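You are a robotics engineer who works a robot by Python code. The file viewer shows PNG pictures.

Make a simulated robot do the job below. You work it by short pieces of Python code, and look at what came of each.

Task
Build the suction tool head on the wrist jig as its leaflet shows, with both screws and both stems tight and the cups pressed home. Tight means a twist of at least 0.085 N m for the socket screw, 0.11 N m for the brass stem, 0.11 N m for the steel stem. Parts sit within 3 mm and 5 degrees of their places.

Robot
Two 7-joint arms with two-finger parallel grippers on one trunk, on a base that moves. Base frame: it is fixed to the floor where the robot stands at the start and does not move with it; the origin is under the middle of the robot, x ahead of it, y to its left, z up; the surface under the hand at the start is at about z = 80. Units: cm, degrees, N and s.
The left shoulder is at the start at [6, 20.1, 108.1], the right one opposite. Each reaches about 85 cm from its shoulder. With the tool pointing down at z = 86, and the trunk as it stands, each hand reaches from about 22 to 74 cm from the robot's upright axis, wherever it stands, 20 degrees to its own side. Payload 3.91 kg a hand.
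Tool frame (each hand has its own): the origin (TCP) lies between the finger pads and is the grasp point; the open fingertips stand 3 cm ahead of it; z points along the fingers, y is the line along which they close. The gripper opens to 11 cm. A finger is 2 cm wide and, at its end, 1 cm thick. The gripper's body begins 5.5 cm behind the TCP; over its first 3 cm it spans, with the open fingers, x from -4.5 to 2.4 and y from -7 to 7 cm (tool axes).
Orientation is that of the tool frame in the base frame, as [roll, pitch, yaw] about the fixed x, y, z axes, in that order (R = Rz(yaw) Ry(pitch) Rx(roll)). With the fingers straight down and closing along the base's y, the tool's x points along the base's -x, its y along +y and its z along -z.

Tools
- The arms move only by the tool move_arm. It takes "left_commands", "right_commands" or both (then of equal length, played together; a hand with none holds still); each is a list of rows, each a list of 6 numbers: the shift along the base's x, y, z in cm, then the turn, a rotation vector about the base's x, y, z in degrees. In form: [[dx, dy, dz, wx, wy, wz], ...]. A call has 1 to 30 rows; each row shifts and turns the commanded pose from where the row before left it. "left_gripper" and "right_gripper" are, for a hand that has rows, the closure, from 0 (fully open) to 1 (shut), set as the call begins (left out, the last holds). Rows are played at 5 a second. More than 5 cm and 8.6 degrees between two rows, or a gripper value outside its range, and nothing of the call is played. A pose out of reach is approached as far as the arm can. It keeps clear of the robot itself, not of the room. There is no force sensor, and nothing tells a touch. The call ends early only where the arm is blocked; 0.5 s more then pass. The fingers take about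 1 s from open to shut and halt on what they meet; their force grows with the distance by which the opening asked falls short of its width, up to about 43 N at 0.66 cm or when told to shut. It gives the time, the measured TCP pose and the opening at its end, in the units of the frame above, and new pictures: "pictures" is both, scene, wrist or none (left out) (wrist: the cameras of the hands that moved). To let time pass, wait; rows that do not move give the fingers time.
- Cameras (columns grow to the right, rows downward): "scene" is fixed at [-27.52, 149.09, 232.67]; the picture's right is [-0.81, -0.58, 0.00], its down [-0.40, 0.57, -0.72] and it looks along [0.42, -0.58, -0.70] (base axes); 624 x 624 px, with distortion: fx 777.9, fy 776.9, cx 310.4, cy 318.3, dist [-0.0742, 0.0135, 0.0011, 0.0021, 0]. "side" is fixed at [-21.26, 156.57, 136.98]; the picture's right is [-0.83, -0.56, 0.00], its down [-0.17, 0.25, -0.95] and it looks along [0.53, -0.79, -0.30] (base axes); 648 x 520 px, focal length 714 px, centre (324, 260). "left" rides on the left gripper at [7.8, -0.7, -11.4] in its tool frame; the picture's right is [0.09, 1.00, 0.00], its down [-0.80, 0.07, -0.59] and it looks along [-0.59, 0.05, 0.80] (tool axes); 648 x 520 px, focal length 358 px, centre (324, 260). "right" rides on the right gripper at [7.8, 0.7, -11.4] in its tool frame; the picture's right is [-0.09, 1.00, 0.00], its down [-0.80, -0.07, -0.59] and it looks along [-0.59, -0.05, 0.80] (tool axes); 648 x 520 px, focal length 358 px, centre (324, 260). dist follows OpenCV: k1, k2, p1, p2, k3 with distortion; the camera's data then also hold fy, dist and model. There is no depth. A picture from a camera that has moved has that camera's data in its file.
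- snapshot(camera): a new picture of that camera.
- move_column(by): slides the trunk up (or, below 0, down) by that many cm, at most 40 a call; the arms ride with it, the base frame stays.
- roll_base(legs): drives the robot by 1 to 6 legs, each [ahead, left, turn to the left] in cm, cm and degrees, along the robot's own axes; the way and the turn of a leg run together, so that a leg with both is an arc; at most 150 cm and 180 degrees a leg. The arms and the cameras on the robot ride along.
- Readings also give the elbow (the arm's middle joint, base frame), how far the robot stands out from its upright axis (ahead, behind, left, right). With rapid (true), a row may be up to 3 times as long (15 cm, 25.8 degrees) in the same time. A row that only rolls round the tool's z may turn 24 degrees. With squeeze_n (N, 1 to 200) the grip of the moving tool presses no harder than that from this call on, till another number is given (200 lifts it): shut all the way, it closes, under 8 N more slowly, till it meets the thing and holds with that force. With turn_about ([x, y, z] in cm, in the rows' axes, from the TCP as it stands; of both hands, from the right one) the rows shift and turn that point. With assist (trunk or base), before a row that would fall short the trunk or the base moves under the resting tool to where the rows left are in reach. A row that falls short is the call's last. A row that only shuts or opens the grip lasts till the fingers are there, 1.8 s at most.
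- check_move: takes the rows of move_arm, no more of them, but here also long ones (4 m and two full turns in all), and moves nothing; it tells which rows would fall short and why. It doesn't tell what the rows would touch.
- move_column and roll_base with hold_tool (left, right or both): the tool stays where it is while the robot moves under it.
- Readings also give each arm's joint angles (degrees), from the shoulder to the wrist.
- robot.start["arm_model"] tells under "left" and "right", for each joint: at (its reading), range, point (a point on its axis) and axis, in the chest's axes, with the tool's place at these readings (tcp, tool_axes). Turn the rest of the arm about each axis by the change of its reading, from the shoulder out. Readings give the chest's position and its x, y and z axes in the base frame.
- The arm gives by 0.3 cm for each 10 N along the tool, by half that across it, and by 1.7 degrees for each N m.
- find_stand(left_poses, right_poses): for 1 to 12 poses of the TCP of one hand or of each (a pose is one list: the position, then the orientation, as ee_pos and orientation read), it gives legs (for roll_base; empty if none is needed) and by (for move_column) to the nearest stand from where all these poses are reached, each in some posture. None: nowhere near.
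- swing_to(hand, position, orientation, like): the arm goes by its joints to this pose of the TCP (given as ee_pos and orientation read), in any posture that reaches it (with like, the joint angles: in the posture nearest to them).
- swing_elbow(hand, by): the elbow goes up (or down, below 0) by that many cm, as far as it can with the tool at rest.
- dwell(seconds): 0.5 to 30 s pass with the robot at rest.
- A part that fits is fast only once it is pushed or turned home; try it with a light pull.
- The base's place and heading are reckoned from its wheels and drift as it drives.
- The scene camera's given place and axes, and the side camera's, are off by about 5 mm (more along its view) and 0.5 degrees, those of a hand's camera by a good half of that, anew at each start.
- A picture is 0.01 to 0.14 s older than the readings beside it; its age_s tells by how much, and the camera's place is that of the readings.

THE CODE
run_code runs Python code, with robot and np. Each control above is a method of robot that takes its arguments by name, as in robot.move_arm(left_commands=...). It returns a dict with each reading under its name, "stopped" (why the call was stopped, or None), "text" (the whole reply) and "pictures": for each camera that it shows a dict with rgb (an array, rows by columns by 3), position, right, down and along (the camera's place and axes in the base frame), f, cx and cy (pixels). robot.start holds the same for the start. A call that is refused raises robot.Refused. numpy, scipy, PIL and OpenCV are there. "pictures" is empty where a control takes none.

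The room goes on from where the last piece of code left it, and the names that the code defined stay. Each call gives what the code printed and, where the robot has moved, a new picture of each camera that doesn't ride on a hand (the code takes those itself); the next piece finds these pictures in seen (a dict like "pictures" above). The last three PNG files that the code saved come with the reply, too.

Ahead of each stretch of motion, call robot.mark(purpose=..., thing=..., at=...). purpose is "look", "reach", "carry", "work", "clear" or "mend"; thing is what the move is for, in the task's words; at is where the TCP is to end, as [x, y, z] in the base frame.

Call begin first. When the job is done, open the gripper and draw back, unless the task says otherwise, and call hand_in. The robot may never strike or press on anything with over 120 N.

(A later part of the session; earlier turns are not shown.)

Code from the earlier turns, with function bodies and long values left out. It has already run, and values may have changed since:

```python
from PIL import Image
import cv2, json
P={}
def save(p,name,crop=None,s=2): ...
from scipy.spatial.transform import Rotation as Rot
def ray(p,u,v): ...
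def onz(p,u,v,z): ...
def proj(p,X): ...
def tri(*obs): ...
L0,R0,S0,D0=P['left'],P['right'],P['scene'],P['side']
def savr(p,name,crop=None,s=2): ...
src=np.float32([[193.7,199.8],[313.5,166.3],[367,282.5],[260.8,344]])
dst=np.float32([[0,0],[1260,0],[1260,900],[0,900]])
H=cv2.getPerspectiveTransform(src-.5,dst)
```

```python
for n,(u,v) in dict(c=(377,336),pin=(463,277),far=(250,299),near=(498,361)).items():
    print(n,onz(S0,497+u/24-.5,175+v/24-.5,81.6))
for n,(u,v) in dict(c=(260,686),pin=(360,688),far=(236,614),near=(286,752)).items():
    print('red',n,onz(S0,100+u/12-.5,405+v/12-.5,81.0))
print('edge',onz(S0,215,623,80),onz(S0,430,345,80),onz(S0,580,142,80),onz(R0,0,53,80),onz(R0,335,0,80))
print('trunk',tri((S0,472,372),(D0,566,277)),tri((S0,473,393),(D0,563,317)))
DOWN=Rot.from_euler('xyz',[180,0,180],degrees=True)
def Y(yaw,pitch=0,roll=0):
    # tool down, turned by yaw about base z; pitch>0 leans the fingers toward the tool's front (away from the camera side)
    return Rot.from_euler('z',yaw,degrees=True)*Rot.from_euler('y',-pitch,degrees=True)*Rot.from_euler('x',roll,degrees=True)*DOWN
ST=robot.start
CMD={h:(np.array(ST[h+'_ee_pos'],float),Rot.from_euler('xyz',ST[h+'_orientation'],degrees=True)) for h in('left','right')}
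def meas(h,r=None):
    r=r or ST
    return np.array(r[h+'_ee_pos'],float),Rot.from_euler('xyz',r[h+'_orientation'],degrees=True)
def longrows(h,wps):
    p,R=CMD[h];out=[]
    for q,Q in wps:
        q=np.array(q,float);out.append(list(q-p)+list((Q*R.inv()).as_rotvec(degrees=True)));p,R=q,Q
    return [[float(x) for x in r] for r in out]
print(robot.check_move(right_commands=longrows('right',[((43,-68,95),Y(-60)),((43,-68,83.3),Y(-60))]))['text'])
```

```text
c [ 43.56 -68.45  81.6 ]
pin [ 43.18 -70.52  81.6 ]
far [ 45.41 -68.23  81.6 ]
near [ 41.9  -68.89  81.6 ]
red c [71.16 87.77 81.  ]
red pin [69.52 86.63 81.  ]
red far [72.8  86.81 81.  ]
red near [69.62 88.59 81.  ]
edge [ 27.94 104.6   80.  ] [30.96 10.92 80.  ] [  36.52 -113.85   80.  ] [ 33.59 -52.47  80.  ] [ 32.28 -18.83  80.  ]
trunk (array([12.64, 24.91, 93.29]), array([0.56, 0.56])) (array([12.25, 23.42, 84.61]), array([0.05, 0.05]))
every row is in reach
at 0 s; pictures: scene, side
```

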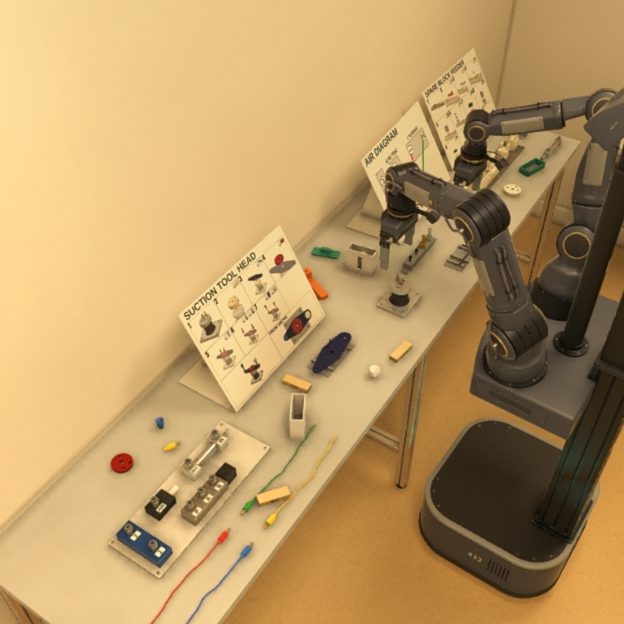

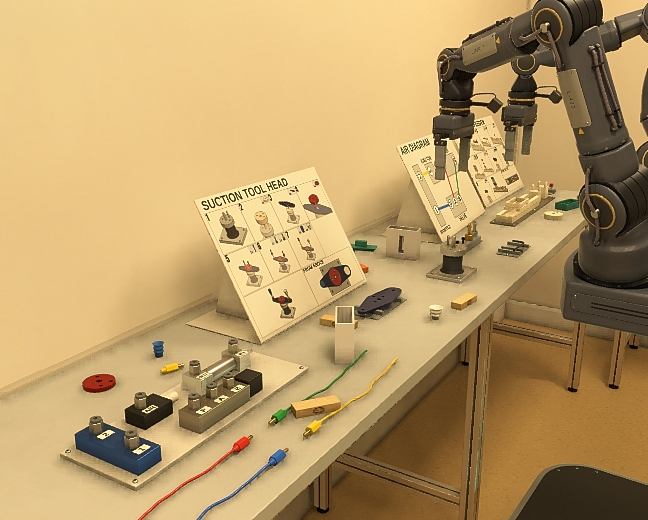

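```python
from scipy.ndimage import gaussian_filter1d
VIEWS=[]
def keep(h,p,r,tag):
    pos,R=meas(h,r); d=dict(p); d.update(hand=h,tcp=pos,R=R,tag=tag,cmd=CMD[h],width=r[h+'_width']); VIEWS.append(d); return d
L0=keep('left',L0,ST,'start');R0=keep('right',R0,ST,'start')
def snap(h,tag=''):
    global ST
    r=robot.snapshot(camera=h)
    rr=r if h+'_ee_pos' in r else ST
    return keep(h,r['pictures'][h],rr,tag)
def plan(h,wps,v=4.0,w=7.5,n=None,blend=0.6,ease=True):
    pts=[CMD[h]]+[(np.array(q,float),Q) for q,Q in wps]
    Ps=[pts[0][0]];Rs=[pts[0][1]];ds=0.02
    for (a,A),(b,B) in zip(pts[:-1],pts[1:]):
        rv=(B*A.inv()).as_rotvec(degrees=True)
        c=max(np.linalg.norm(b-a)/v,np.linalg.norm(rv)/w,1e-3);m=max(1,int(np.ceil(c/ds)))
        for k in range(1,m+1):
            Ps.append(a+(b-a)*k/m);Rs.append(Rot.from_rotvec(rv*k/m,degrees=True)*A)
    Ps=np.array(Ps);Qs=np.array([r.as_quat() for r in Rs])
    for i in range(1,len(Qs)):
        if Qs[i]@Qs[i-1]<0: Qs[i]*=-1
    pad=int(2.2*blend/ds) if ease else 0
    if pad:
        Ps=gaussian_filter1d(np.pad(Ps,((pad,pad),(0,0)),'edge'),blend/ds,axis=0,mode='nearest',truncate=2.2)
        Qs=gaussian_filter1d(np.pad(Qs,((pad,pad),(0,0)),'edge'),blend/ds,axis=0,mode='nearest',truncate=2.2)
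    N=n or max(1,int(np.ceil((len(Ps)-1)*ds-1e-6)))
    idx=np.round(np.linspace(0,len(Ps)-1,N+1)).astype(int)[1:]
    seq=[(Ps[i],Rot.from_quat(Qs[i])) for i in idx]; seq[-1]=pts[-1]
    return seq
def rows_of(h,seq): return longrows(h,seq)
def show(r,hs=('left','right')):
    for h in hs:
        p,R=meas(h,r);c,C=CMD[h]
        print(h,'t',r['t'],'pos',p,'err',p-c,'rot err',(R*C.inv()).as_rotvec(degrees=True),'w',r[h+'_width'],'q',r[h+'_joint angles'])
    if r['stopped']: print('STOPPED',r['stopped'],'\n',r['text'])
def play(seqs,grip=None,quiet=False,**kw):
    global ST
    N=max(len(s) for s in seqs.values())
    for h in seqs: seqs[h]=seqs[h]+[seqs[h][-1]]*(N-len(seqs[h]))
    for i in range(0,N,30):
        a=dict(kw)
        for h,s in seqs.items():
            a[h+'_commands']=rows_of(h,s[i:i+30])
            if grip and h in grip and i==0: a[h+'_gripper']=float(np.clip(1-grip[h]/11,0,1))
        r=robot.move_arm(**a);ST=r
        for h,s in seqs.items(): CMD[h]=s[i:i+30][-1]
        if r['stopped']: break
    if not quiet or r['stopped']: show(r,list(seqs))
    return r
def go(h,wps,width=None,v=4.0,w=7.5,blend=0.6,ease=True,n=None,**kw):
    return play({h:plan(h,wps,v,w,n,blend,ease)},None if width is None else {h:width},**kw)
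def grip(h,width,**kw):
    return play({h:[CMD[h]]},{h:width},**kw)
def mark(purpose,thing,at): robot.mark(purpose=purpose,thing=thing,at=[round(float(x),1) for x in at])
print('feeder',onz(R0,110,251,80.3),onz(R0,81,200,80.3),onz(R0,70,213,82.5))
mark('reach','spacer disc',(43.3,-68.2,83.3))
r=go('right',[((42,-60,102),Y(-33)),((43.3,-68.2,92),Y(-40))],width=8.5)
print(r['text'])
V=snap('right','spacer pre');save(V,'a.png')
```

```text
feeder [ 57.64 -51.95  80.3 ] [ 49.77 -52.12  80.3 ] [ 50.37 -52.58  82.5 ]
right t 3.9 pos [ 43.26 -68.21  92.03] err [-0.04 -0.01  0.03] rot err [ 0.03 -0.28  0.2 ] w 8.49 q [45.5, 50.6, -11.6, 41.4, -3.2, 72.5, -11.3]
t: 3.9
left_ee_pos: [42.81, 11.88, 110.05]
left_orientation: [179.9, -0.1, 180.0]
left_width: 11.0
left_joint angles: [-22.3, 20.1, 0.4, 95.4, -19.4, 73.4, 29.7]
left_elbow: [17.02, 26.76, 139.49]
right_ee_pos: [43.26, -68.21, 92.03]
right_orientation: [179.8, 0.2, 140.2]
right_width: 8.49
right_joint angles: [45.5, 50.6, -11.6, 41.4, -3.2, 72.5, -11.3]
right_elbow: [24.41, -45.25, 122.1]
right joints allow a turn about the tool's z of: [190.0, -170.0]
trunk travel left (down, up): [-52.5, 6.5]
robot x, y, heading: [-0.12, 0.19, -0.1]
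stands out: [48.7, 28.7, 33.7, 74.1]
chest position: [0.14, -0.09, 108.05]
chest axes: [[1.0, 0.0, -0.0018], [0.0, 1.0, 0.0012], [0.0018, -0.0012, 1.0]]
at 4 s; pictures: scene, side, a.png
```

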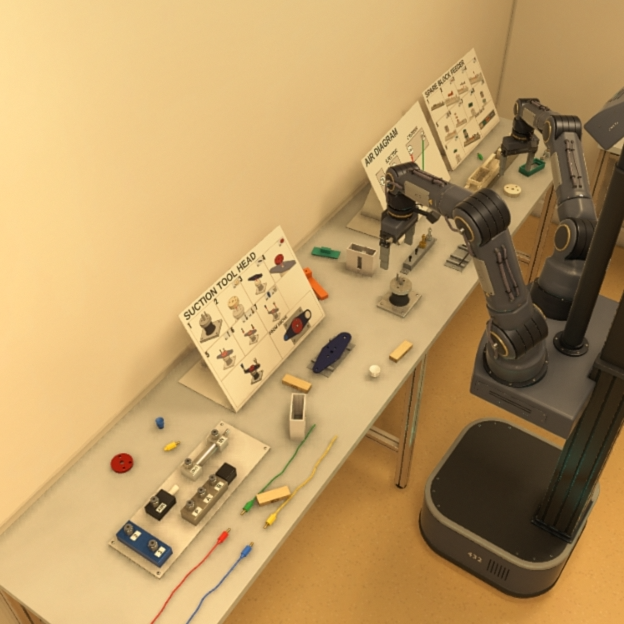

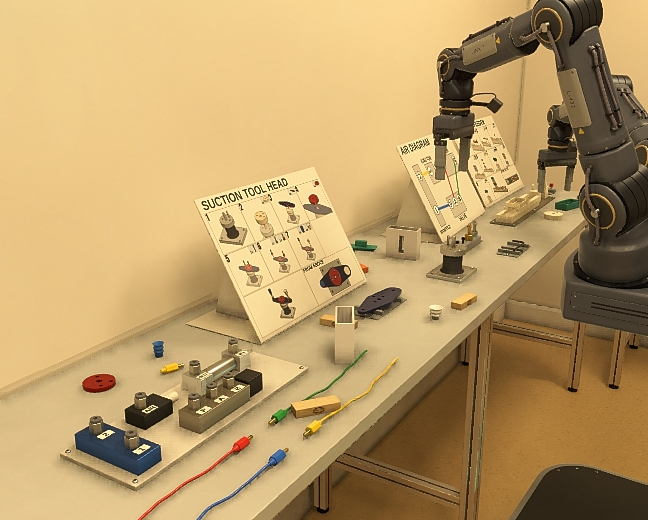

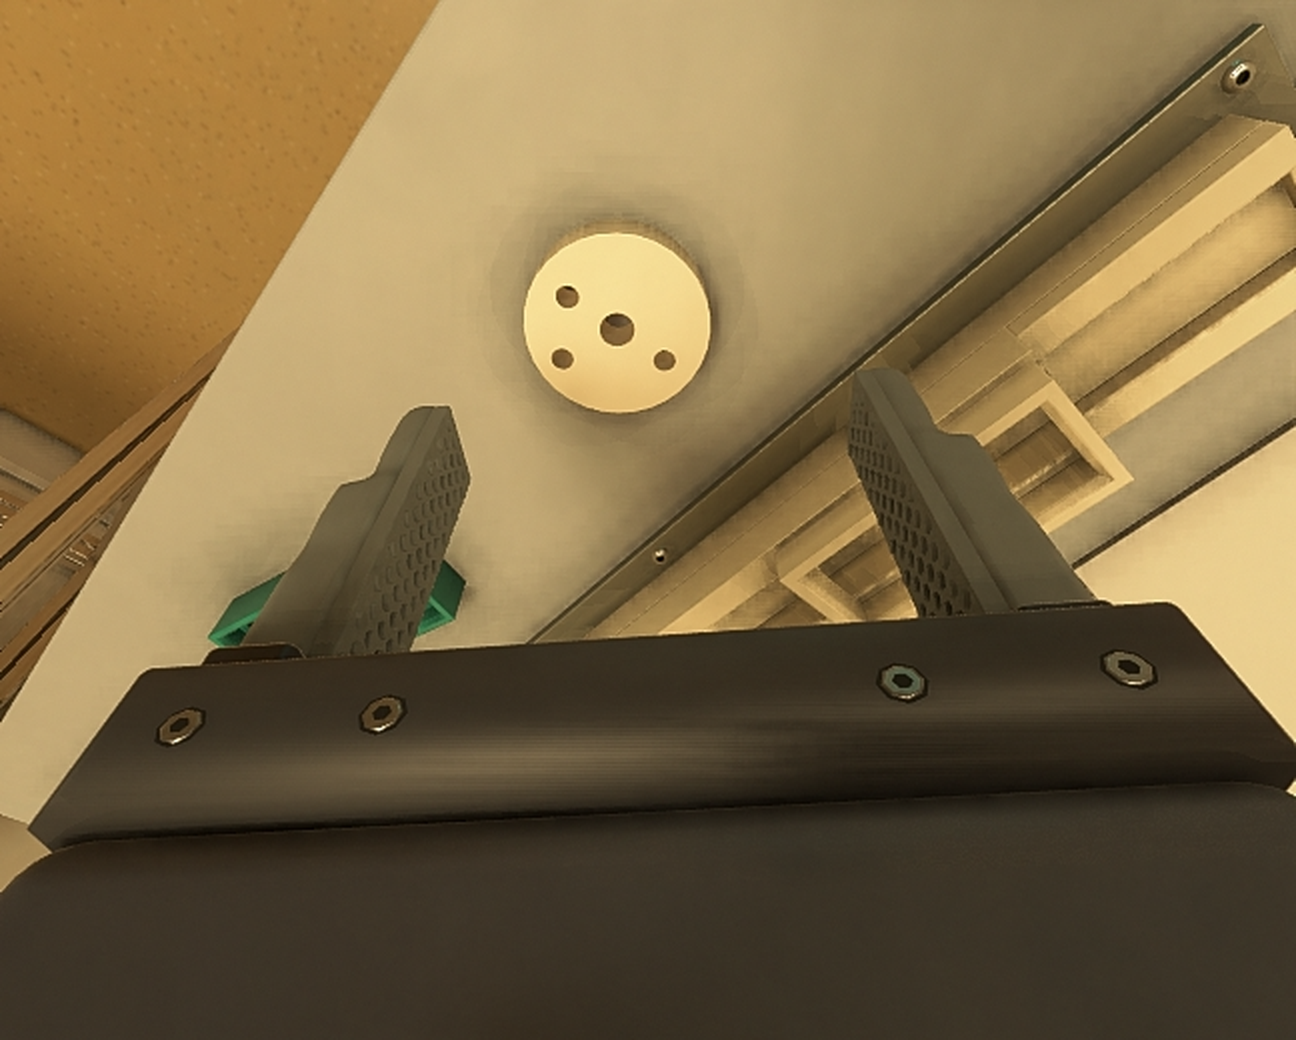

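```python
from scipy.optimize import least_squares
from scipy.ndimage import map_coordinates
def camtool(v):
    C=np.stack([v['right'],v['down'],v['along']],1)
    return v['R'].inv().apply(v['position']-v['tcp']), v['R'].inv().as_matrix()@C
for v in VIEWS: 
    t,C=camtool(v);print(v['hand'],t.round(3).tolist(),C.T.round(4).tolist())
def gray(v,ch=None):
    a=v['rgb'].astype(float)
    return a.mean(2) if ch is None else a@np.array(ch,float)
def edges(img,pts,nrm,rng=3,sign=0,minmag=3):
    s=np.arange(-rng-1,rng+1.01,0.125);out=[];ok=[]
    for p,n in zip(pts,nrm):
        t=np.array([-n[1],n[0]])
        prof=np.mean([map_coordinates(img,[p[1]+s*n[1]+k*t[1],p[0]+s*n[0]+k*t[0]],order=1,mode='nearest') for k in(-.5,0,.5)],0)
        g=gaussian_filter1d(prof,4,order=1,mode='nearest')*8
        g=np.abs(g) if sign==0 else g*sign
        i=8+np.argmax(g[8:-8]);ok.append(g[i]>minmag and 8<i<len(g)-9)
        den=g[i-1]-2*g[i]+g[i+1];d=0.5*(g[i-1]-g[i+1])/den if den<0 else 0
        out.append(p+(s[i]+np.clip(d,-1,1)*.125)*n)
    return np.array(out),np.array(ok)
def ell_edges(v,c,a,b=None,ang=0,n=40,rng=2.5,sign=0,ch=None,arc=(0,360),it=3):
    # edge points of a near-elliptic outline round pixel c
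    img=gray(v,ch);b=b or a;c=np.array(c,float)
    th=np.radians(np.linspace(arc[0],arc[1],n,endpoint=False))
    for k in range(it):
        ca,sa=np.cos(np.radians(ang)),np.sin(np.radians(ang));M=np.array([[ca,-sa],[sa,ca]])
        phi=th-np.radians(ang)
        pts=c+np.stack([a*np.cos(phi),b*np.sin(phi)],1)@M.T
        nr=np.stack([np.cos(phi)/a,np.sin(phi)/b],1)@M.T;nr/=np.linalg.norm(nr,axis=1)[:,None]
        e,ok=edges(img,pts,nr,rng if k==0 else 1.5,sign);e=e[ok]
        if k<it-1 and len(e)>=6:
            (cx,cy),(A,B),an=cv2.fitEllipse(e.astype(np.float32));c=np.array([cx,cy]);a,b,ang=A/2,B/2,an
    return e
def rays(v,e):
    e=np.atleast_2d(e)
    d=np.outer((e[:,0]-v['cx'])/v['f'],v['right'])+np.outer((e[:,1]-v['cy'])/v['f'],v['down'])+v['along']
    return d
def planez(v,e,z):
    d=rays(v,e);return v['position']+d*((z-v['position'][2])/d[:,2])[:,None]
def circ(XY):
    XY=XY[:,:2];c=XY.mean(0)
    s=least_squares(lambda x:np.linalg.norm(XY-x[:2],axis=1)-x[2],[*c,np.linalg.norm(XY-c,axis=1).mean()],loss='soft_l1',f_scale=0.01)
    return s.x,np.std(s.fun)
def overlay(v,pts,name,crop,s=6,col=(0,255,0)):
    im=Image.fromarray(v['rgb']).crop(crop);im=np.array(im.resize((int(im.width*s),int(im.height*s)),Image.BICUBIC))
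    cols=[col,(255,0,255),(0,255,255),(255,0,0),(0,0,255)]
    if not isinstance(pts,list): pts=[pts]
    for j,pp in enumerate(pts):
        for p in np.atleast_2d(pp):
            cv2.circle(im,(int(round((p[0]+.5-crop[0])*s)),int(round((p[1]+.5-crop[1])*s))),1,cols[j%5],-1)
    Image.fromarray(im).save(name)
E={}
for n,(u,v_,a,sg) in dict(rim=(617,322,46,-1),c=(617,329,8.5,1),near=(567,296,5.7,1),pin=(562,358,5.4,1),far=(664,360,5.3,1)).items():
    E[n]=ell_edges(V,(u/2-.5,v_/2-.5),a,a*.97,sign=sg)
    x,sd=circ(planez(V,E[n],81.4));print(n,x.round(3).tolist(),round(sd,3),len(E[n]))
V['E']=E
print(tri((R0,146/2-.5,413/2-.5),(V,1239/2-.5,76/2-.5)),tri((R0,161/2-.5,400/2-.5),(V,1259/2-.5,24/2-.5)))
```

```text
left [7.53, -0.72, -11.3] [[0.0866, 0.9962, -0.0005], [-0.8024, 0.0695, -0.5927], [-0.5905, 0.0518, 0.8054]]
right [7.59, 0.55, -11.338] [[-0.0885, 0.9961, -0.0021], [-0.8008, -0.0724, -0.5945], [-0.5923, -0.051, 0.8041]]
right [7.536, 0.743, -11.294] [[-0.0897, 0.996, 0.0007], [-0.8015, -0.0717, -0.5937], [-0.5913, -0.0537, 0.8047]]
rim [43.374, -69.619, 2.958] 0.008 40
c [43.377, -69.628, 0.545] 0.007 40
near [41.558, -69.951, 0.352] 0.005 40
pin [42.793, -71.604, 0.353] 0.008 40
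far [45.192, -69.29, 0.353] 0.009 40
(array([ 50.21, -53.  ,  81.08]), array([0.08, 0.08])) (array([ 49.63, -52.01,  80.6 ]), array([0.07, 0.07]))
at 4 s; pictures: none, as the robot has not moved
```

```python
for i in range(2):
    r=robot.snapshot(camera='right');print(list(r.keys()),r['text']);print({k:(v.tolist() if hasattr(v,'tolist') else v) for k,v in r['pictures']['right'].items() if k!='rgb'})
    a=r['pictures']['right']['rgb'].astype(float);print(np.abs(a-V['rgb']).mean())
r=robot.snapshot(camera='left');print({k:(v.tolist() if hasattr(v,'tolist') else v) for k,v in r['pictures']['left'].items() if k!='rgb'})
L1=keep('left',r['pictures']['left'],ST,'start2');print(camtool(L1))
g0=gray(L0)[:170].astype(np.float32);g1=gray(L1)[:170].astype(np.float32);print(cv2.phaseCorrelate(g0,g1))
X=np.array([46.5,0.3,87.2]);print(proj(L0,X),proj(L1,X))
print(robot.start['pictures'].keys())
```

```text
['stopped', 'text', 'taken', 'pictures'] taken
{'position': [37.89, -62.82, 103.3], 'right': [0.7064, 0.7078, 0.0031], 'down': [0.5669, -0.5684, 0.5962], 'along': [0.4238, -0.4194, -0.8028], 'f': 357.7, 'cx': 324.0, 'cy': 260.0, 'age_s': 0.107}
4.185810383032606
['stopped', 'text', 'taken', 'pictures'] taken
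{'position': [37.89, -62.82, 103.3], 'right': [0.7064, 0.7078, 0.0031], 'down': [0.5669, -0.5684, 0.5962], 'along': [0.4238, -0.4194, -0.8028], 'f': 357.7, 'cx': 324.0, 'cy': 260.0, 'age_s': 0.107}
1.5287788857233302
{'position': [35.35, 11.23, 121.25], 'right': [-0.0895, 0.996, 0.0016], 'down': [0.8007, 0.0711, 0.5948], 'along': [0.5923, 0.0545, -0.8039], 'f': 357.7, 'cx': 324.0, 'cy': 260.0, 'age_s': 0.107}
(array([  7.48,  -0.63, -11.19]), array([[ 0.09, -0.8 , -0.59],
       [ 1.  ,  0.07,  0.05],
       [ 0.  , -0.6 ,  0.8 ]]))
((0.287128143067207, 0.1762213623975981), 0.924889469277548)
[197.65 132.27] [196.07 130.32]
dict_keys(['scene', 'right', 'left', 'side'])
at 4 s; pictures: none, as the robot has not moved
```

```python
def orth(C):
    u,_,w=np.linalg.svd(C);return u@w
MOUNT={}
for h,sg in(('left',-1),('right',1)):
    MOUNT[h]=(np.array([7.54,0.7*sg,-11.29]),orth(np.array([[-0.0885*sg,0.996,0],[-0.801,-0.0712*sg,-0.594],[-0.5916,-0.0526*sg,0.8046]]).T))
def toolcam(h,m=None):
    t,C=m or MOUNT[h]
    return dict(position=t,right=C[:,0],down=C[:,1],along=C[:,2],f=357.7,cx=323.5,cy=259.5)
def cal(v,m=None,pose=None):
    t,C=m or MOUNT[v['hand']];p,R=pose or (v['tcp'],v['R']);Cw=R.as_matrix()@C
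    d=dict(v);d.update(position=p+R.apply(t),right=Cw[:,0],down=Cw[:,1],along=Cw[:,2],cx=323.5,cy=259.5);return d
def fingerpts(w):
    return np.array([[x,s*w/2,z] for s in(-1,1) for x in(-1,1) for z in np.arange(3,-3,-.5)]+[[x,s*w/2,3] for s in(-1,1) for x in np.arange(-1,1,.25)])
m2=(np.array([7.8,.7,-11.4]),MOUNT['right'][1])
overlay(V,[proj(toolcam('right'),fingerpts(8.49)),proj(toolcam('right',m2),fingerpts(8.49))],'a.png',(170,170,270,330),6)
overlay(V,[proj(toolcam('right'),fingerpts(8.49)),proj(toolcam('right',m2),fingerpts(8.49))],'b.png',(400,170,500,330),6)
im=Image.new('RGB',(1200,960));im.paste(Image.open('a.png'),(0,0));im.paste(Image.open('b.png'),(600,0));im.save('a.png');import os;os.remove('b.png')
```

```text
at 4 s; pictures: a.png
```

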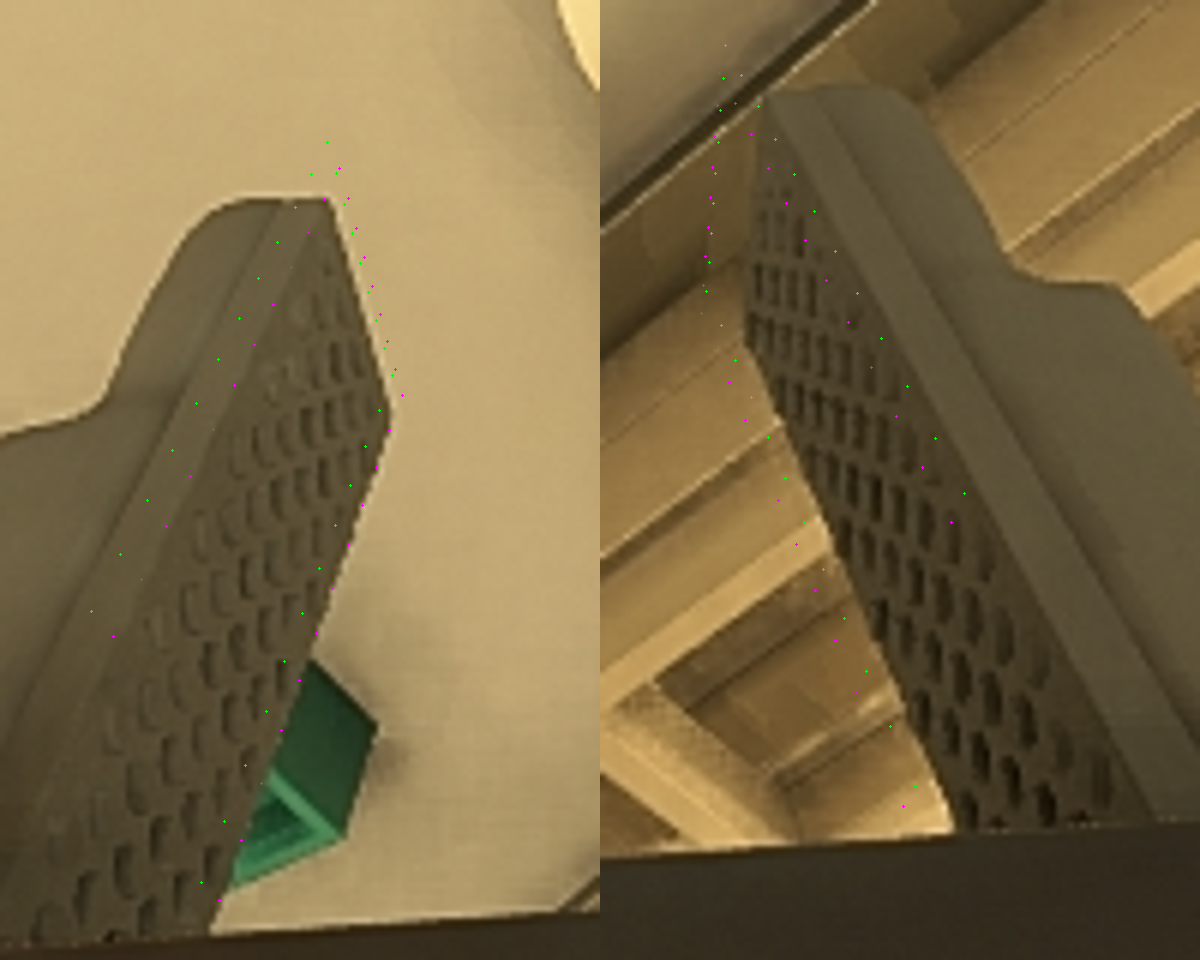

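```python
def line_edges(v,a,b,n=20,rng=2,m=(0.12,0.9),sign=0,minmag=1.5,ch=None):
    img=gray(v,ch);a=np.array(a,float);b=np.array(b,float)
    for k in range(2):
        t=(b-a)/np.linalg.norm(b-a);nr=np.array([-t[1],t[0]])
        pts=a+np.outer(np.linspace(*m,n),b-a)
        e,ok=edges(img,pts,[nr]*n,rng if k==0 else 1.2,sign,minmag);e=e[ok]
        if len(e)<4: return e
        vx,vy,x0,y0=cv2.fitLine(e.astype(np.float32),cv2.DIST_HUBER,0.2,0.01,0.01).ravel()
        d=np.array([vx,vy]);o=np.array([x0,y0]);a=o+d*((a-o)@d);b=o+d*((b-o)@d)
    res=(e-o)@np.array([-vy,vx]);return e[np.abs(res)<0.5]
def padedges(v,pts):
    out=[]
    for s,(nt,ft,fe,ne) in zip((-1,1),pts):
        out+=[(s,'tip',line_edges(v,nt,ft)),(s,'far',line_edges(v,ft,fe,n=30)),(s,'near',line_edges(v,nt,ne,n=30))]
    return out
c6=lambda o,x,y:(o[0]+x/6-.5,o[1]+y/6-.5)
h2=lambda x,y:(x/2-.5,y/2-.5)
PE={'right':[],'left':[]}
PE['right'].append((V,padedges(V,[[c6((170,170),*q) for q in[(328,199),(391,413),(212,925),(0,810)]],[c6((400,170),q[0]-600,q[1]) for q in[(760,95),(745,343),(955,830),(1160,822)]]])))
PE['right'].append((R0,padedges(R0,[[h2(*q) for q in[(391,411),(417,485),(337,655),(240,661)]],[h2(*q) for q in[(916,368),(904,444),(998,612),(1078,607)]]])))
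PE['left'].append((L0,padedges(L0,[[h2(*q) for q in[(397,363),(406,438),(321,576),(249,571)]],[h2(*q) for q in[(888,405),(868,477),(934,618),(1009,622)]]])))
for h in PE:
    for v,pe in PE[h]: print(h,[(s,n,len(e)) for s,n,e in pe])
overlay(R0,[e for s,n,e in PE['right'][1][1]],'a.png',(110,170,560,340),3)
overlay(L0,[e for s,n,e in PE['left'][0][1]],'b.png',(110,170,560,340),3)
def mk(h,x,base=None):
    t,C=base or MOUNT0[h];return t+x[:3],Rot.from_rotvec(x[3:6],degrees=True).as_matrix()@C
MOUNT0=dict(MOUNT)
def linedist(cam,A,B,e):
    a,b=proj(cam,[A,B]);t=(b-a)/np.linalg.norm(b-a);return (e-a)@np.array([-t[1],t[0]])
def padres(h,m,a,zt,dw,taper=0):
    cam=toolcam(h,m);out=[]
    for v,pe in PE[h]:
        for s,n,e in pe:
            if len(e)==0: continue
            y=s*(v['width']+dw)/2
            A,B={'tip':([a,y,zt],[-a,y,zt]),'far':([-a,y,zt],[-a-taper,y,-3]),'near':([a,y,zt],[a+taper,y,-3])}[n]
            out.append(linedist(cam,A,B,e))
    return np.concatenate(out)
for h in PE:
    s=least_squares(lambda x:np.r_[padres(h,mk(h,x),x[6],3,x[7],x[8]),x[7]/.3,x[:3]/3,x[3:6]/3],np.r_[np.zeros(6),1,0,0],loss='soft_l1',f_scale=.3)
    print(h,s.x.round(3).tolist(),np.std(s.fun),np.sqrt(np.diag(np.linalg.inv(s.jac.T@s.jac)))*.2)
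```

```text
right [(-1, 'tip', 20), (-1, 'far', 26), (-1, 'near', 7), (1, 'tip', 11), (1, 'far', 30), (1, 'near', 30)]
right [(-1, 'tip', 20), (-1, 'far', 27), (-1, 'near', 30), (1, 'tip', 20), (1, 'far', 30), (1, 'near', 20)]
left [(-1, 'tip', 20), (-1, 'far', 12), (-1, 'near', 29), (1, 'tip', 20), (1, 'far', 24), (1, 'near', 5)]
right [0.254, -0.101, 0.377, -0.055, -0.245, 0.229, 0.981, 0.162, 0.003] 0.4623446163935611 [0.01 0.01 0.02 0.02 0.05 0.03 0.   0.01 0.  ]
left [0.299, 0.516, -0.38, 1.199, 0.403, 0.609, 1.008, -0.007, -0.247] 0.40023270962811125 [0.05 0.05 0.08 0.11 0.1  0.13 0.01 0.06 0.02]
at 4 s; pictures: a.png, b.png
```

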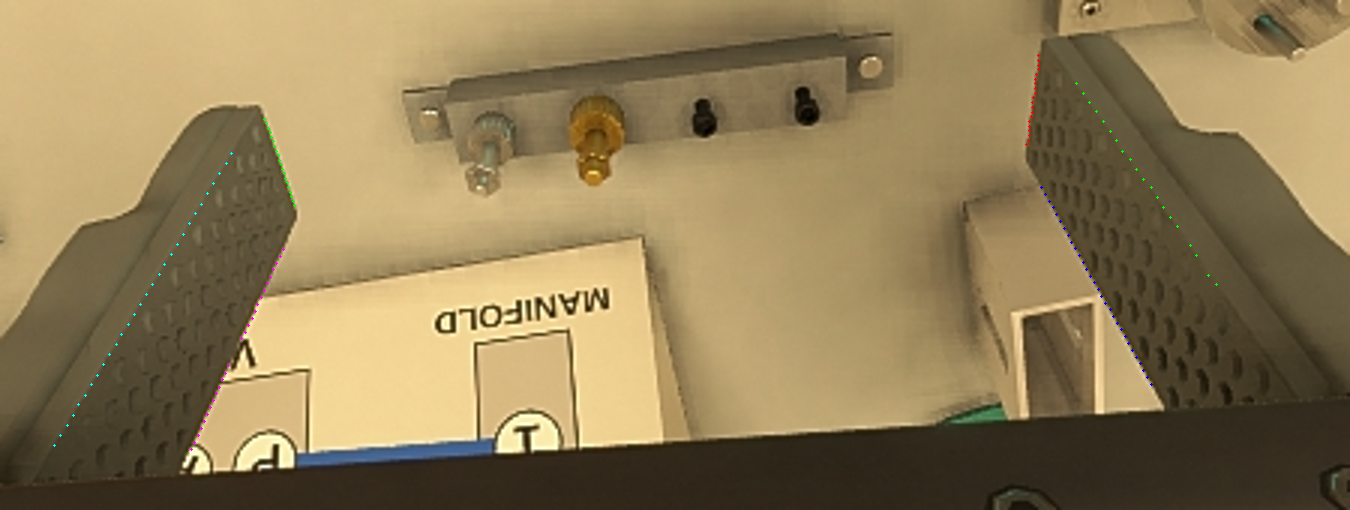

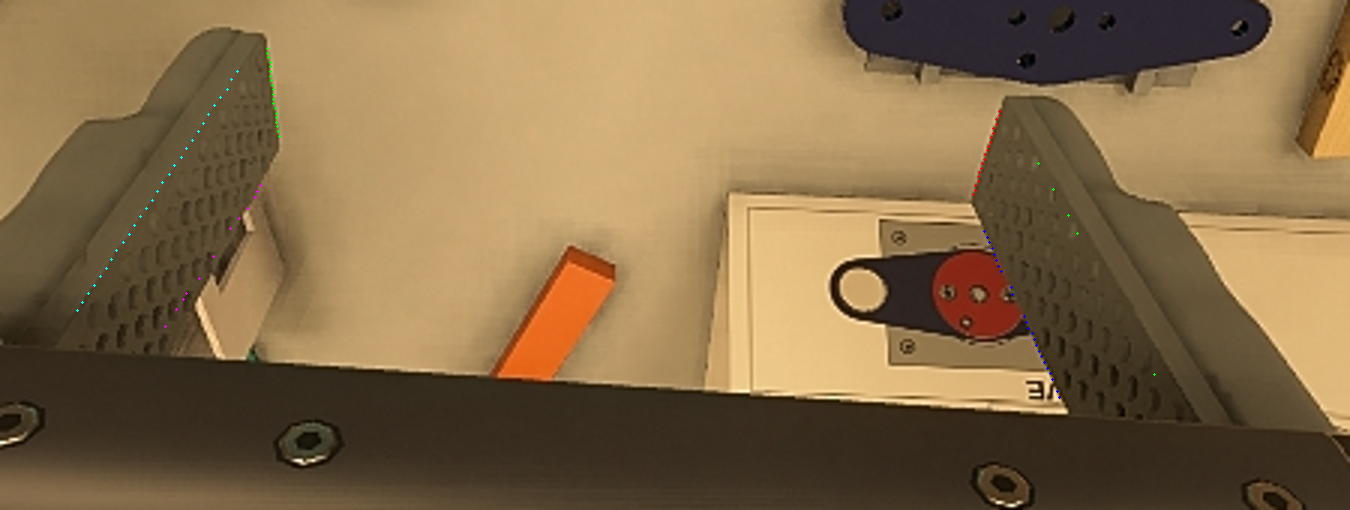

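```python
def padedges2(v,m,a=1.0,zt=3,dw=0.1,rng=3,zend=-2.5):
    cam=toolcam(v['hand'],m);out=[]
    for s in(-1,1):
        y=s*(v['width']+dw)/2
        nt,ft,fe,ne=proj(cam,[[a,y,zt],[-a,y,zt],[-a,y,zend+1],[a,y,zend-.5]])
        out+=[(s,'tip',line_edges(v,nt,ft,rng=rng,sign=s,minmag=4)),(s,'far',line_edges(v,ft,fe,n=30,rng=rng,sign=s,minmag=4)),(s,'near',line_edges(v,nt,ne,n=30,rng=rng,sign=-s,m=(.15,.95)))]
    return out
mR=mk('right',np.array([0.254,-0.101,0.377,-0.055,-0.245,0.229]))
PE['right']=[(v,padedges2(v,mR,.98,3,.16)) for v in(R0,V)]
PE['left']=[(L0,padedges2(L0,mk('left',np.array([0.299,0.516,-0.38,1.199,0.403,0.609])),1,3,0))]
for h in PE:
    for v,pe in PE[h]: print(h,[(s,n,len(e)) for s,n,e in pe])
s=least_squares(lambda x:np.r_[padres('right',mk('right',x),x[6],3,x[7])],np.r_[np.zeros(6),1,0],loss='soft_l1',f_scale=.3)
print(s.x.round(3).tolist(),np.std(s.fun),np.sqrt(np.diag(np.linalg.inv(s.jac.T@s.jac)))*.2);xr=s.x
s=least_squares(lambda x:np.r_[padres('left',mk('left',x),xr[6],3,xr[7])],np.r_[np.zeros(6)],loss='soft_l1',f_scale=.3)
print(s.x.round(3).tolist(),np.std(s.fun),np.sqrt(np.diag(np.linalg.inv(s.jac.T@s.jac)))*.2);xl=s.x
overlay(V,[e for s,n,e in PE['right'][1][1] if len(e)],'a.png',(160,170,510,340),4)
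```

```text
right [(-1, 'tip', 20), (-1, 'far', 26), (-1, 'near', 30), (1, 'tip', 20), (1, 'far', 30), (1, 'near', 29)]
right [(-1, 'tip', 20), (-1, 'far', 19), (-1, 'near', 27), (1, 'tip', 11), (1, 'far', 30), (1, 'near', 30)]
left [(-1, 'tip', 20), (-1, 'far', 17), (-1, 'near', 28), (1, 'tip', 20), (1, 'far', 18), (1, 'near', 30)]
[0.263, -0.097, 0.364, -0.053, -0.25, 0.253, 0.983, 0.173] 0.250747211595021 [0.01 0.01 0.02 0.02 0.05 0.03 0.   0.01]
[0.477, 0.05, -0.554, -0.052, 0.088, -0.065] 0.18738941312698024 [0.01 0.02 0.01 0.03 0.06 0.05]
at 4 s; pictures: a.png
```

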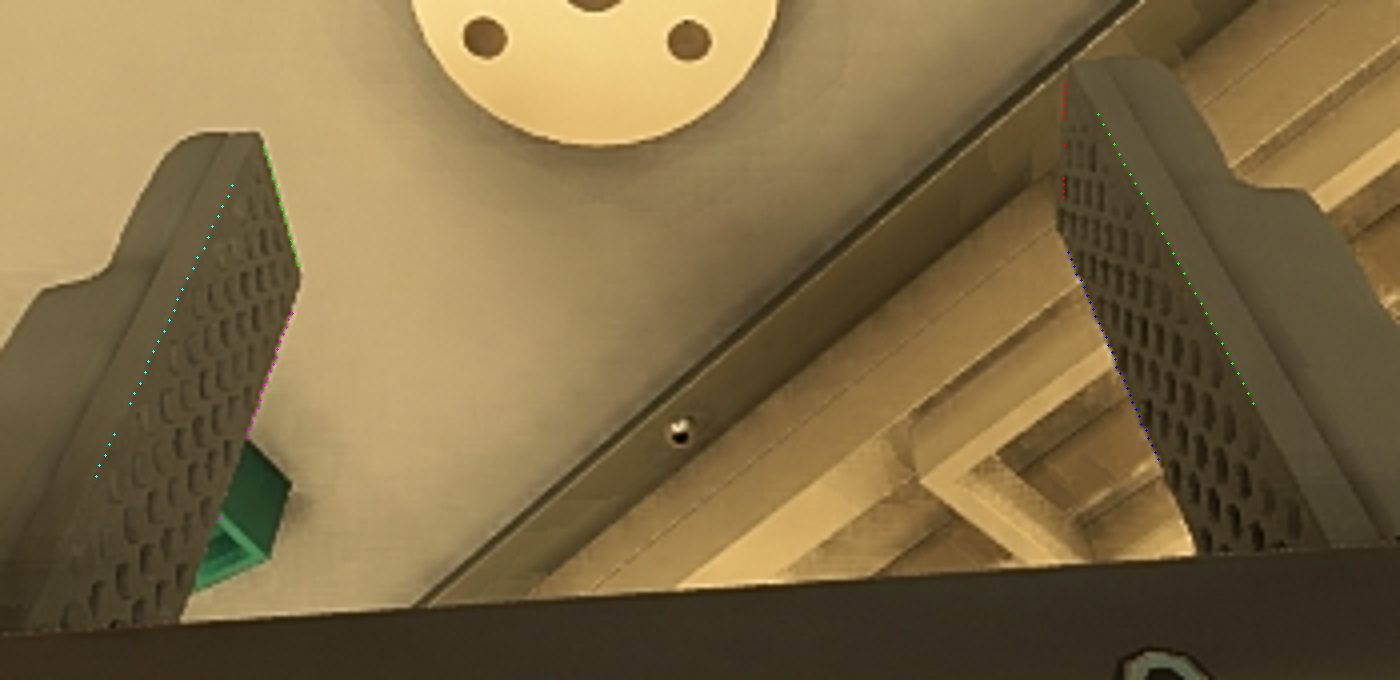

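```python
MOUNT['right']=mk('right',xr);MOUNT['left']=mk('left',xl)
l,r_=cal(L0),cal(R0)
for n,a,b in [('jigscrew1',(332,161),(961,225)),('jigscrew2',(504,172),(1135,201)),('jigcorner',(311,137),(939,202)),('jigcorner2',(524,148),(1159,176)),('boss top',(378,288),(1120,342)),('hole a',(358,268),(1049,322)),('hole b',(434,271),(1127,314)),('pin top',(369,321),(1085,375)),('screw1',(137,327),(758,415)),('screw2',(62,323),(689,424)),('rackscrew',(220,309),(800,384)),('leaf',(93,410),(648,499))]:
    print(n,*tri((l,*h2(*a)),(r_,*h2(*b))))
v=cal(V)
for n in E:
    x,sd=circ(planez(v,E[n],81.5));print(n,x.round(3).tolist(),round(sd,3))
print(tri((r_,146/2-.5,413/2-.5),(v,1239/2-.5,76/2-.5)),tri((r_,161/2-.5,400/2-.5),(v,1259/2-.5,24/2-.5)))
```

```text
jigscrew1 [43.19 -4.32 81.11] [0.01 0.01]
jigscrew2 [42.89  4.51 80.99] [0.05 0.05]
jigcorner [42.18 -5.42 80.49] [0.1 0.1]
jigcorner2 [41.78  5.52 80.73] [0.01 0.01]
boss top [46.44  0.22 89.91] [0.01 0.01]
hole a [46.54 -1.6  86.98] [0.08 0.08]
hole b [46.41  2.02 87.02] [0.03 0.03]
pin top [48.24 -0.59 89.38] [0.02 0.02]
screw1 [ 51.97 -15.32  83.9 ] [0.03 0.03]
screw2 [ 52.13 -19.31  83.95] [0. 0.]
rackscrew [ 51.87 -12.37  80.66] [0.04 0.04]
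leaf [ 59.57 -22.4   80.49] [0.02 0.02]
rim [43.099, -69.483, 2.907] 0.008
c [43.099, -69.491, 0.535] 0.006
near [41.311, -69.8, 0.346] 0.005
pin [42.522, -71.429, 0.347] 0.007
far [44.885, -69.168, 0.347] 0.008
(array([ 50.06, -53.03,  80.79]), array([0.08, 0.08])) (array([ 49.49, -52.03,  80.31]), array([0.08, 0.08]))
at 4 s; pictures: none, as the robot has not moved
```

```python
mark('reach','spacer disc',(43.1,-69.5,83.5))
r=go('right',[((43.12,-69.48,88),Y(-40)),((43.12,-69.48,83.5),Y(-40))],v=3)
V1=snap('right','spacer open')
r=grip('right',0)
V2=snap('right','spacer held');save(V2,'a.png',(130,100,520,340),3)
```

```text
right t 6.2 pos [ 43.14 -69.45  83.66] err [0.02 0.03 0.16] rot err [ 0.23 -0.19  0.1 ] w 8.49 q [48.8, 60.1, -11.0, 36.8, -2.3, 67.2, -12.5]
right t 7.5 pos [ 43.24 -69.4   83.61] err [0.12 0.08 0.11] rot err [-0.05 -0.22  0.2 ] w 0.0 q [48.6, 60.0, -11.1, 37.2, -2.4, 66.8, -12.4]
at 8 s; pictures: scene, side, a.png
```

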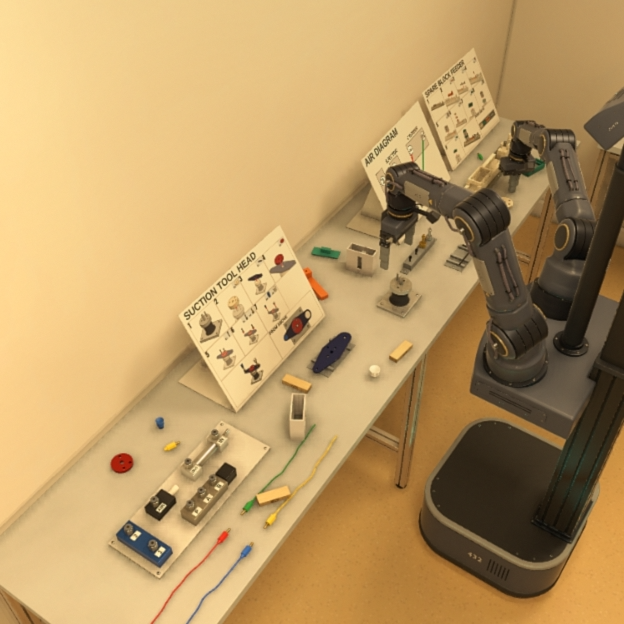

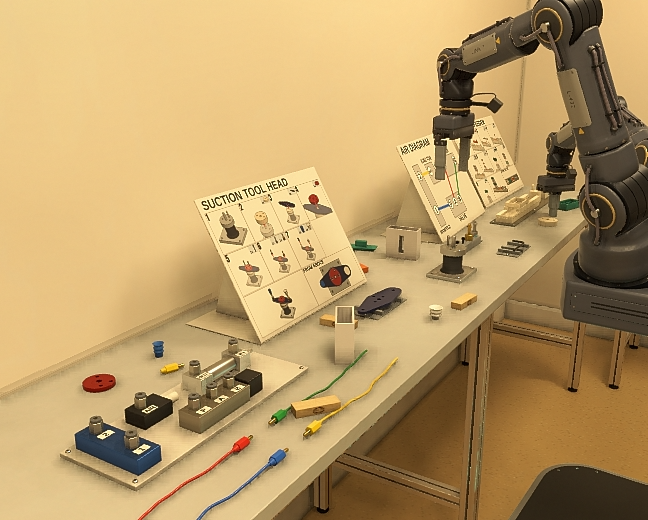

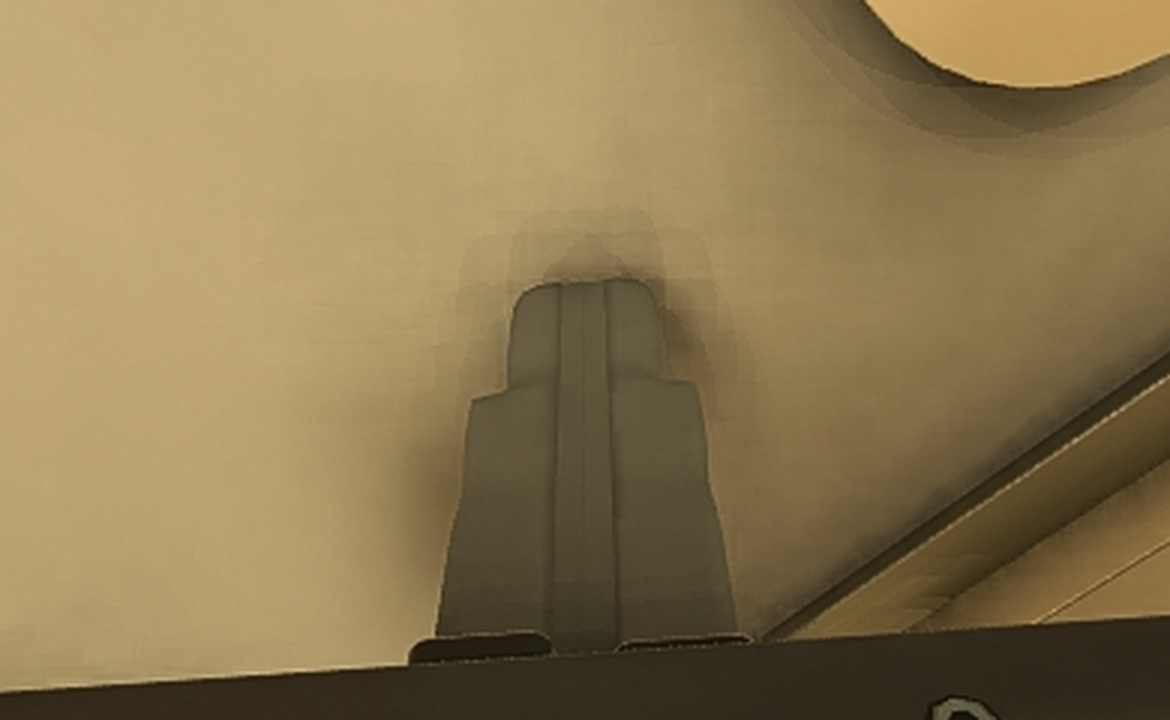

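```python
save(V1,'a.png',(130,80,520,340),3);save(V2,'b.png',(0,0,648,350),2)
def fit_disc(v,c0,z,ang,R=2.9,sg=(-1,1),ch=None,feat=None):
    # edge points for rim and holes from a guess, in a calibrated view
    out={}
    feat=feat or dict(rim=(0,0,R),c=(0,0,.53),near=(1.8,0,.345),far=(1.8,180,.345),pin=(2.02,63.5,.345))
    for n,(rr,a,rad) in feat.items():
        cc=np.array([c0[0]+rr*np.cos(np.radians(ang+a)),c0[1]+rr*np.sin(np.radians(ang+a)),z])
        th=np.linspace(0,2*np.pi,24,endpoint=False)
        uv=proj(v,cc+rad*np.stack([np.cos(th),np.sin(th),0*th],1))
        (cx,cy),(A,B),an=cv2.fitEllipse(uv.astype(np.float32))
        try: out[n]=ell_edges(v,(cx,cy),A/2,B/2,an,rng=4 if n=='rim' else 3,sign=sg[0] if n=='rim' else sg[1],ch=ch)
        except Exception as ex: print(n,ex)
    return out
v1=cal(V1);E1=fit_disc(v1,(43.1,-69.49),81.5,190);V1['E']=E1
for n in E1:
    x,sd=circ(planez(v1,E1[n],81.5));print(n,x.round(3).tolist(),round(sd,3),len(E1[n]))
```

```text
rim [41.288, -71.805, 0.239] 0.0 2
code8:43: RuntimeWarning: Mean of empty slice.
  XY=XY[:,:2];c=XY.mean(0)
numpy/_core/_methods.py:136: RuntimeWarning: invalid value encountered in divide
  ret = um.true_divide(
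code8:44: RuntimeWarning: Mean of empty slice.
  s=least_squares(lambda x:np.linalg.norm(XY-x[:2],axis=1)-x[2],[*c,np.linalg.norm(XY-c,axis=1).mean()],loss='soft_l1',f_scale=0.01)
numpy/_core/_methods.py:144: RuntimeWarning: invalid value encountered in scalar divide
  ret = ret.dtype.type(ret / rcount)
Traceback (most recent call last):
  File "code15", line 17, in <module>
    x,sd=circ(planez(v1,E1[n],81.5));print(n,x.round(3).tolist(),round(sd,3),len(E1[n]))
         ~~~~^^^^^^^^^^^^^^^^^^^^^^^
  File "code8", line 44, in circ
    s=least_squares(lambda x:np.linalg.norm(XY-x[:2],axis=1)-x[2],[*c,np.linalg.norm(XY-c,axis=1).mean()],loss='soft_l1',f_scale=0.01)
ValueError: Initial guess is outside of provided bounds
at 8 s; pictures: a.png, b.png
```

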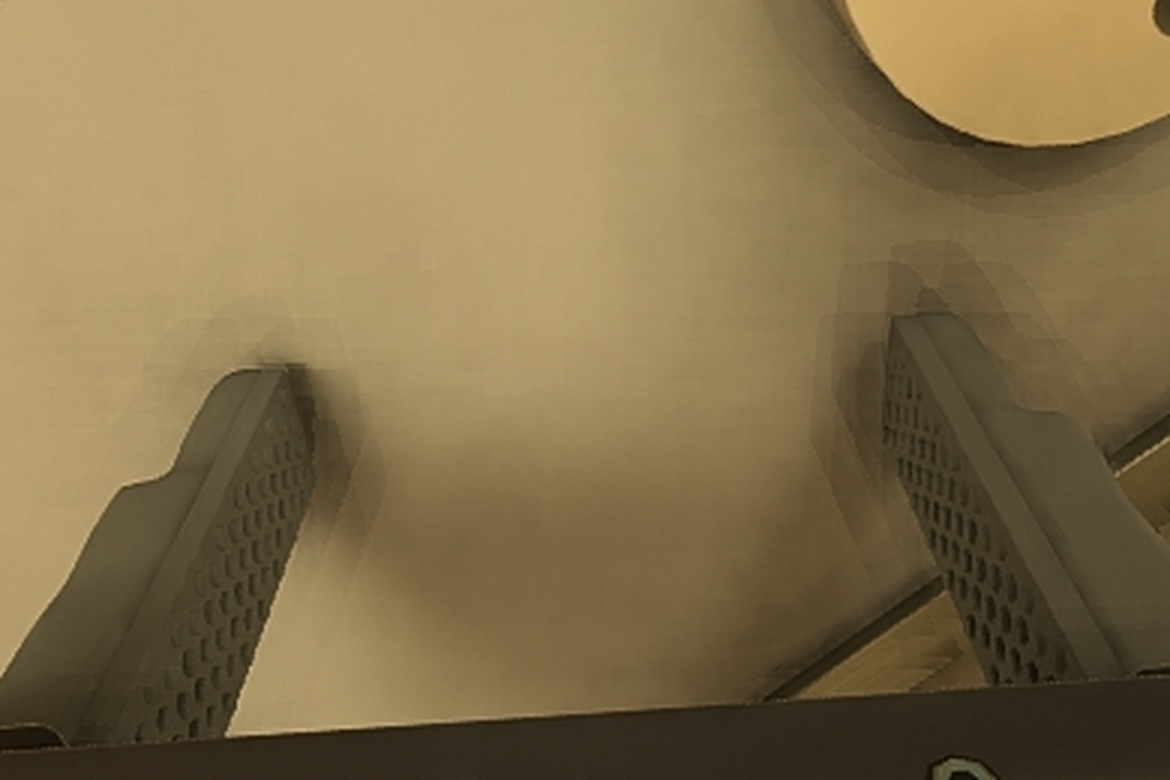

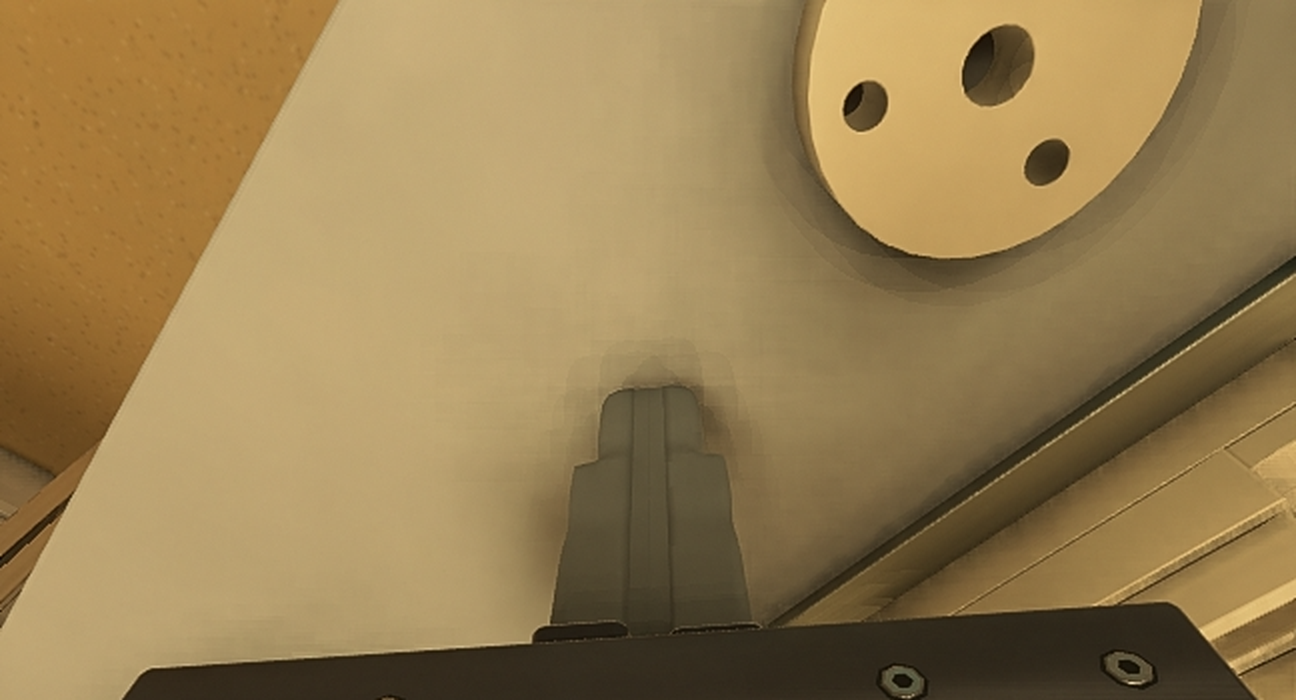

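```python
v2=cal(V2);E2={}
for n,(u,v_,a,sg) in dict(c=(997,65,19,1),h1=(865,106,11.5,1),h2=(1047,162,11,1)).items():
    E2[n]=ell_edges(v2,h2(u,v_),a,sign=sg,rng=4)
    x,sd=circ(planez(v2,E2[n],81.5));print(n,x.round(3).tolist(),round(sd,3),len(E2[n]))
print(cv2.phaseCorrelate(gray(V1)[:160,380:].astype(np.float32),gray(V2)[:160,380:].astype(np.float32)))
save(seen['scene'],'a.png',(470,160,560,230),10)
PE['right'].append((V1,padedges2(V1,MOUNT['right'],.98,3,.17)))
```

```text
c [42.177, -60.821, 0.537] 0.004 40
h1 [41.174, -62.577, 0.351] 0.003 40
h2 [43.984, -60.927, 0.353] 0.004 40
((-2.2129708398774426, 0.648809396256766), 0.9471894209473222)
at 8 s; pictures: a.png
```

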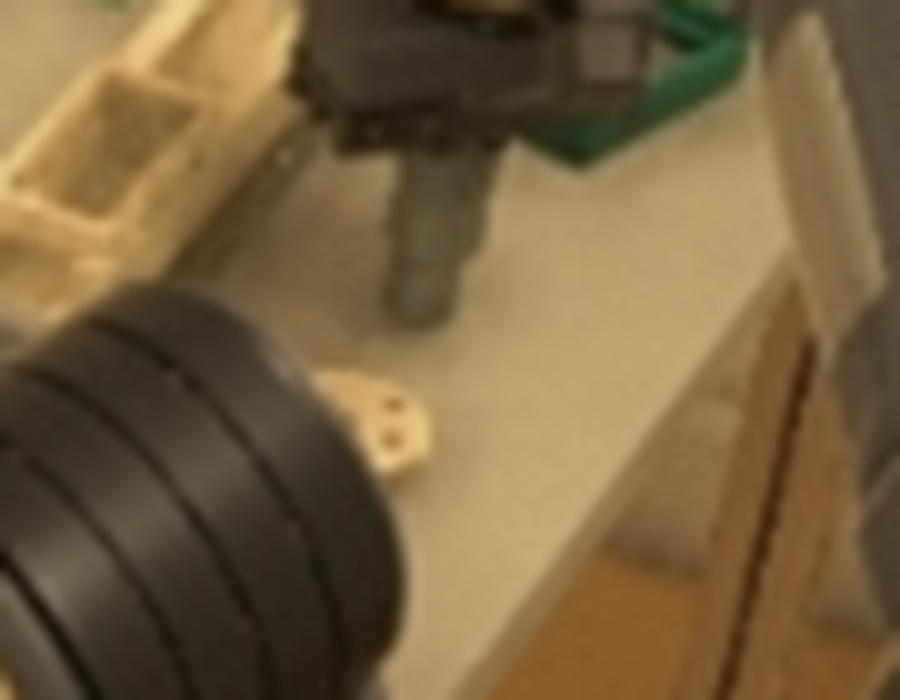

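```python
mark('mend','spacer disc',(42.2,-60.8,83.5))
r=go('right',[((43.0,-68.8,87),Y(-41)),((42.18,-60.82,87.2),Y(-45))],width=8.5,v=3.5)
V3=snap('right','spacer pre2');save(V3,'a.png',(130,60,520,340),2.5)
v=cal(V3);E3=fit_disc(v,(42.18,-60.82),81.5,176.6);V3['E']=E3
for n in E3:
    if len(E3[n])>8: x,sd=circ(planez(v,E3[n],81.5));print(n,x.round(3).tolist(),round(sd,3),len(E3[n]))
```

```text
right t 9.1 pos [ 42.27 -60.71  87.46] err [0.09 0.11 0.26] rot err [-0.14  0.   -0.  ] w 8.47 q [38.7, 43.9, -14.3, 67.2, -4.2, 54.5, -0.9]
rim [42.132, -60.912, 2.915] 0.008 40
c [42.134, -60.914, 0.539] 0.006 40
near [40.323, -60.809, 0.351] 0.007 40
far [43.948, -61.025, 0.348] 0.007 40
pin [41.123, -62.68, 0.351] 0.007 40
at 9 s; pictures: scene, side, a.png
```

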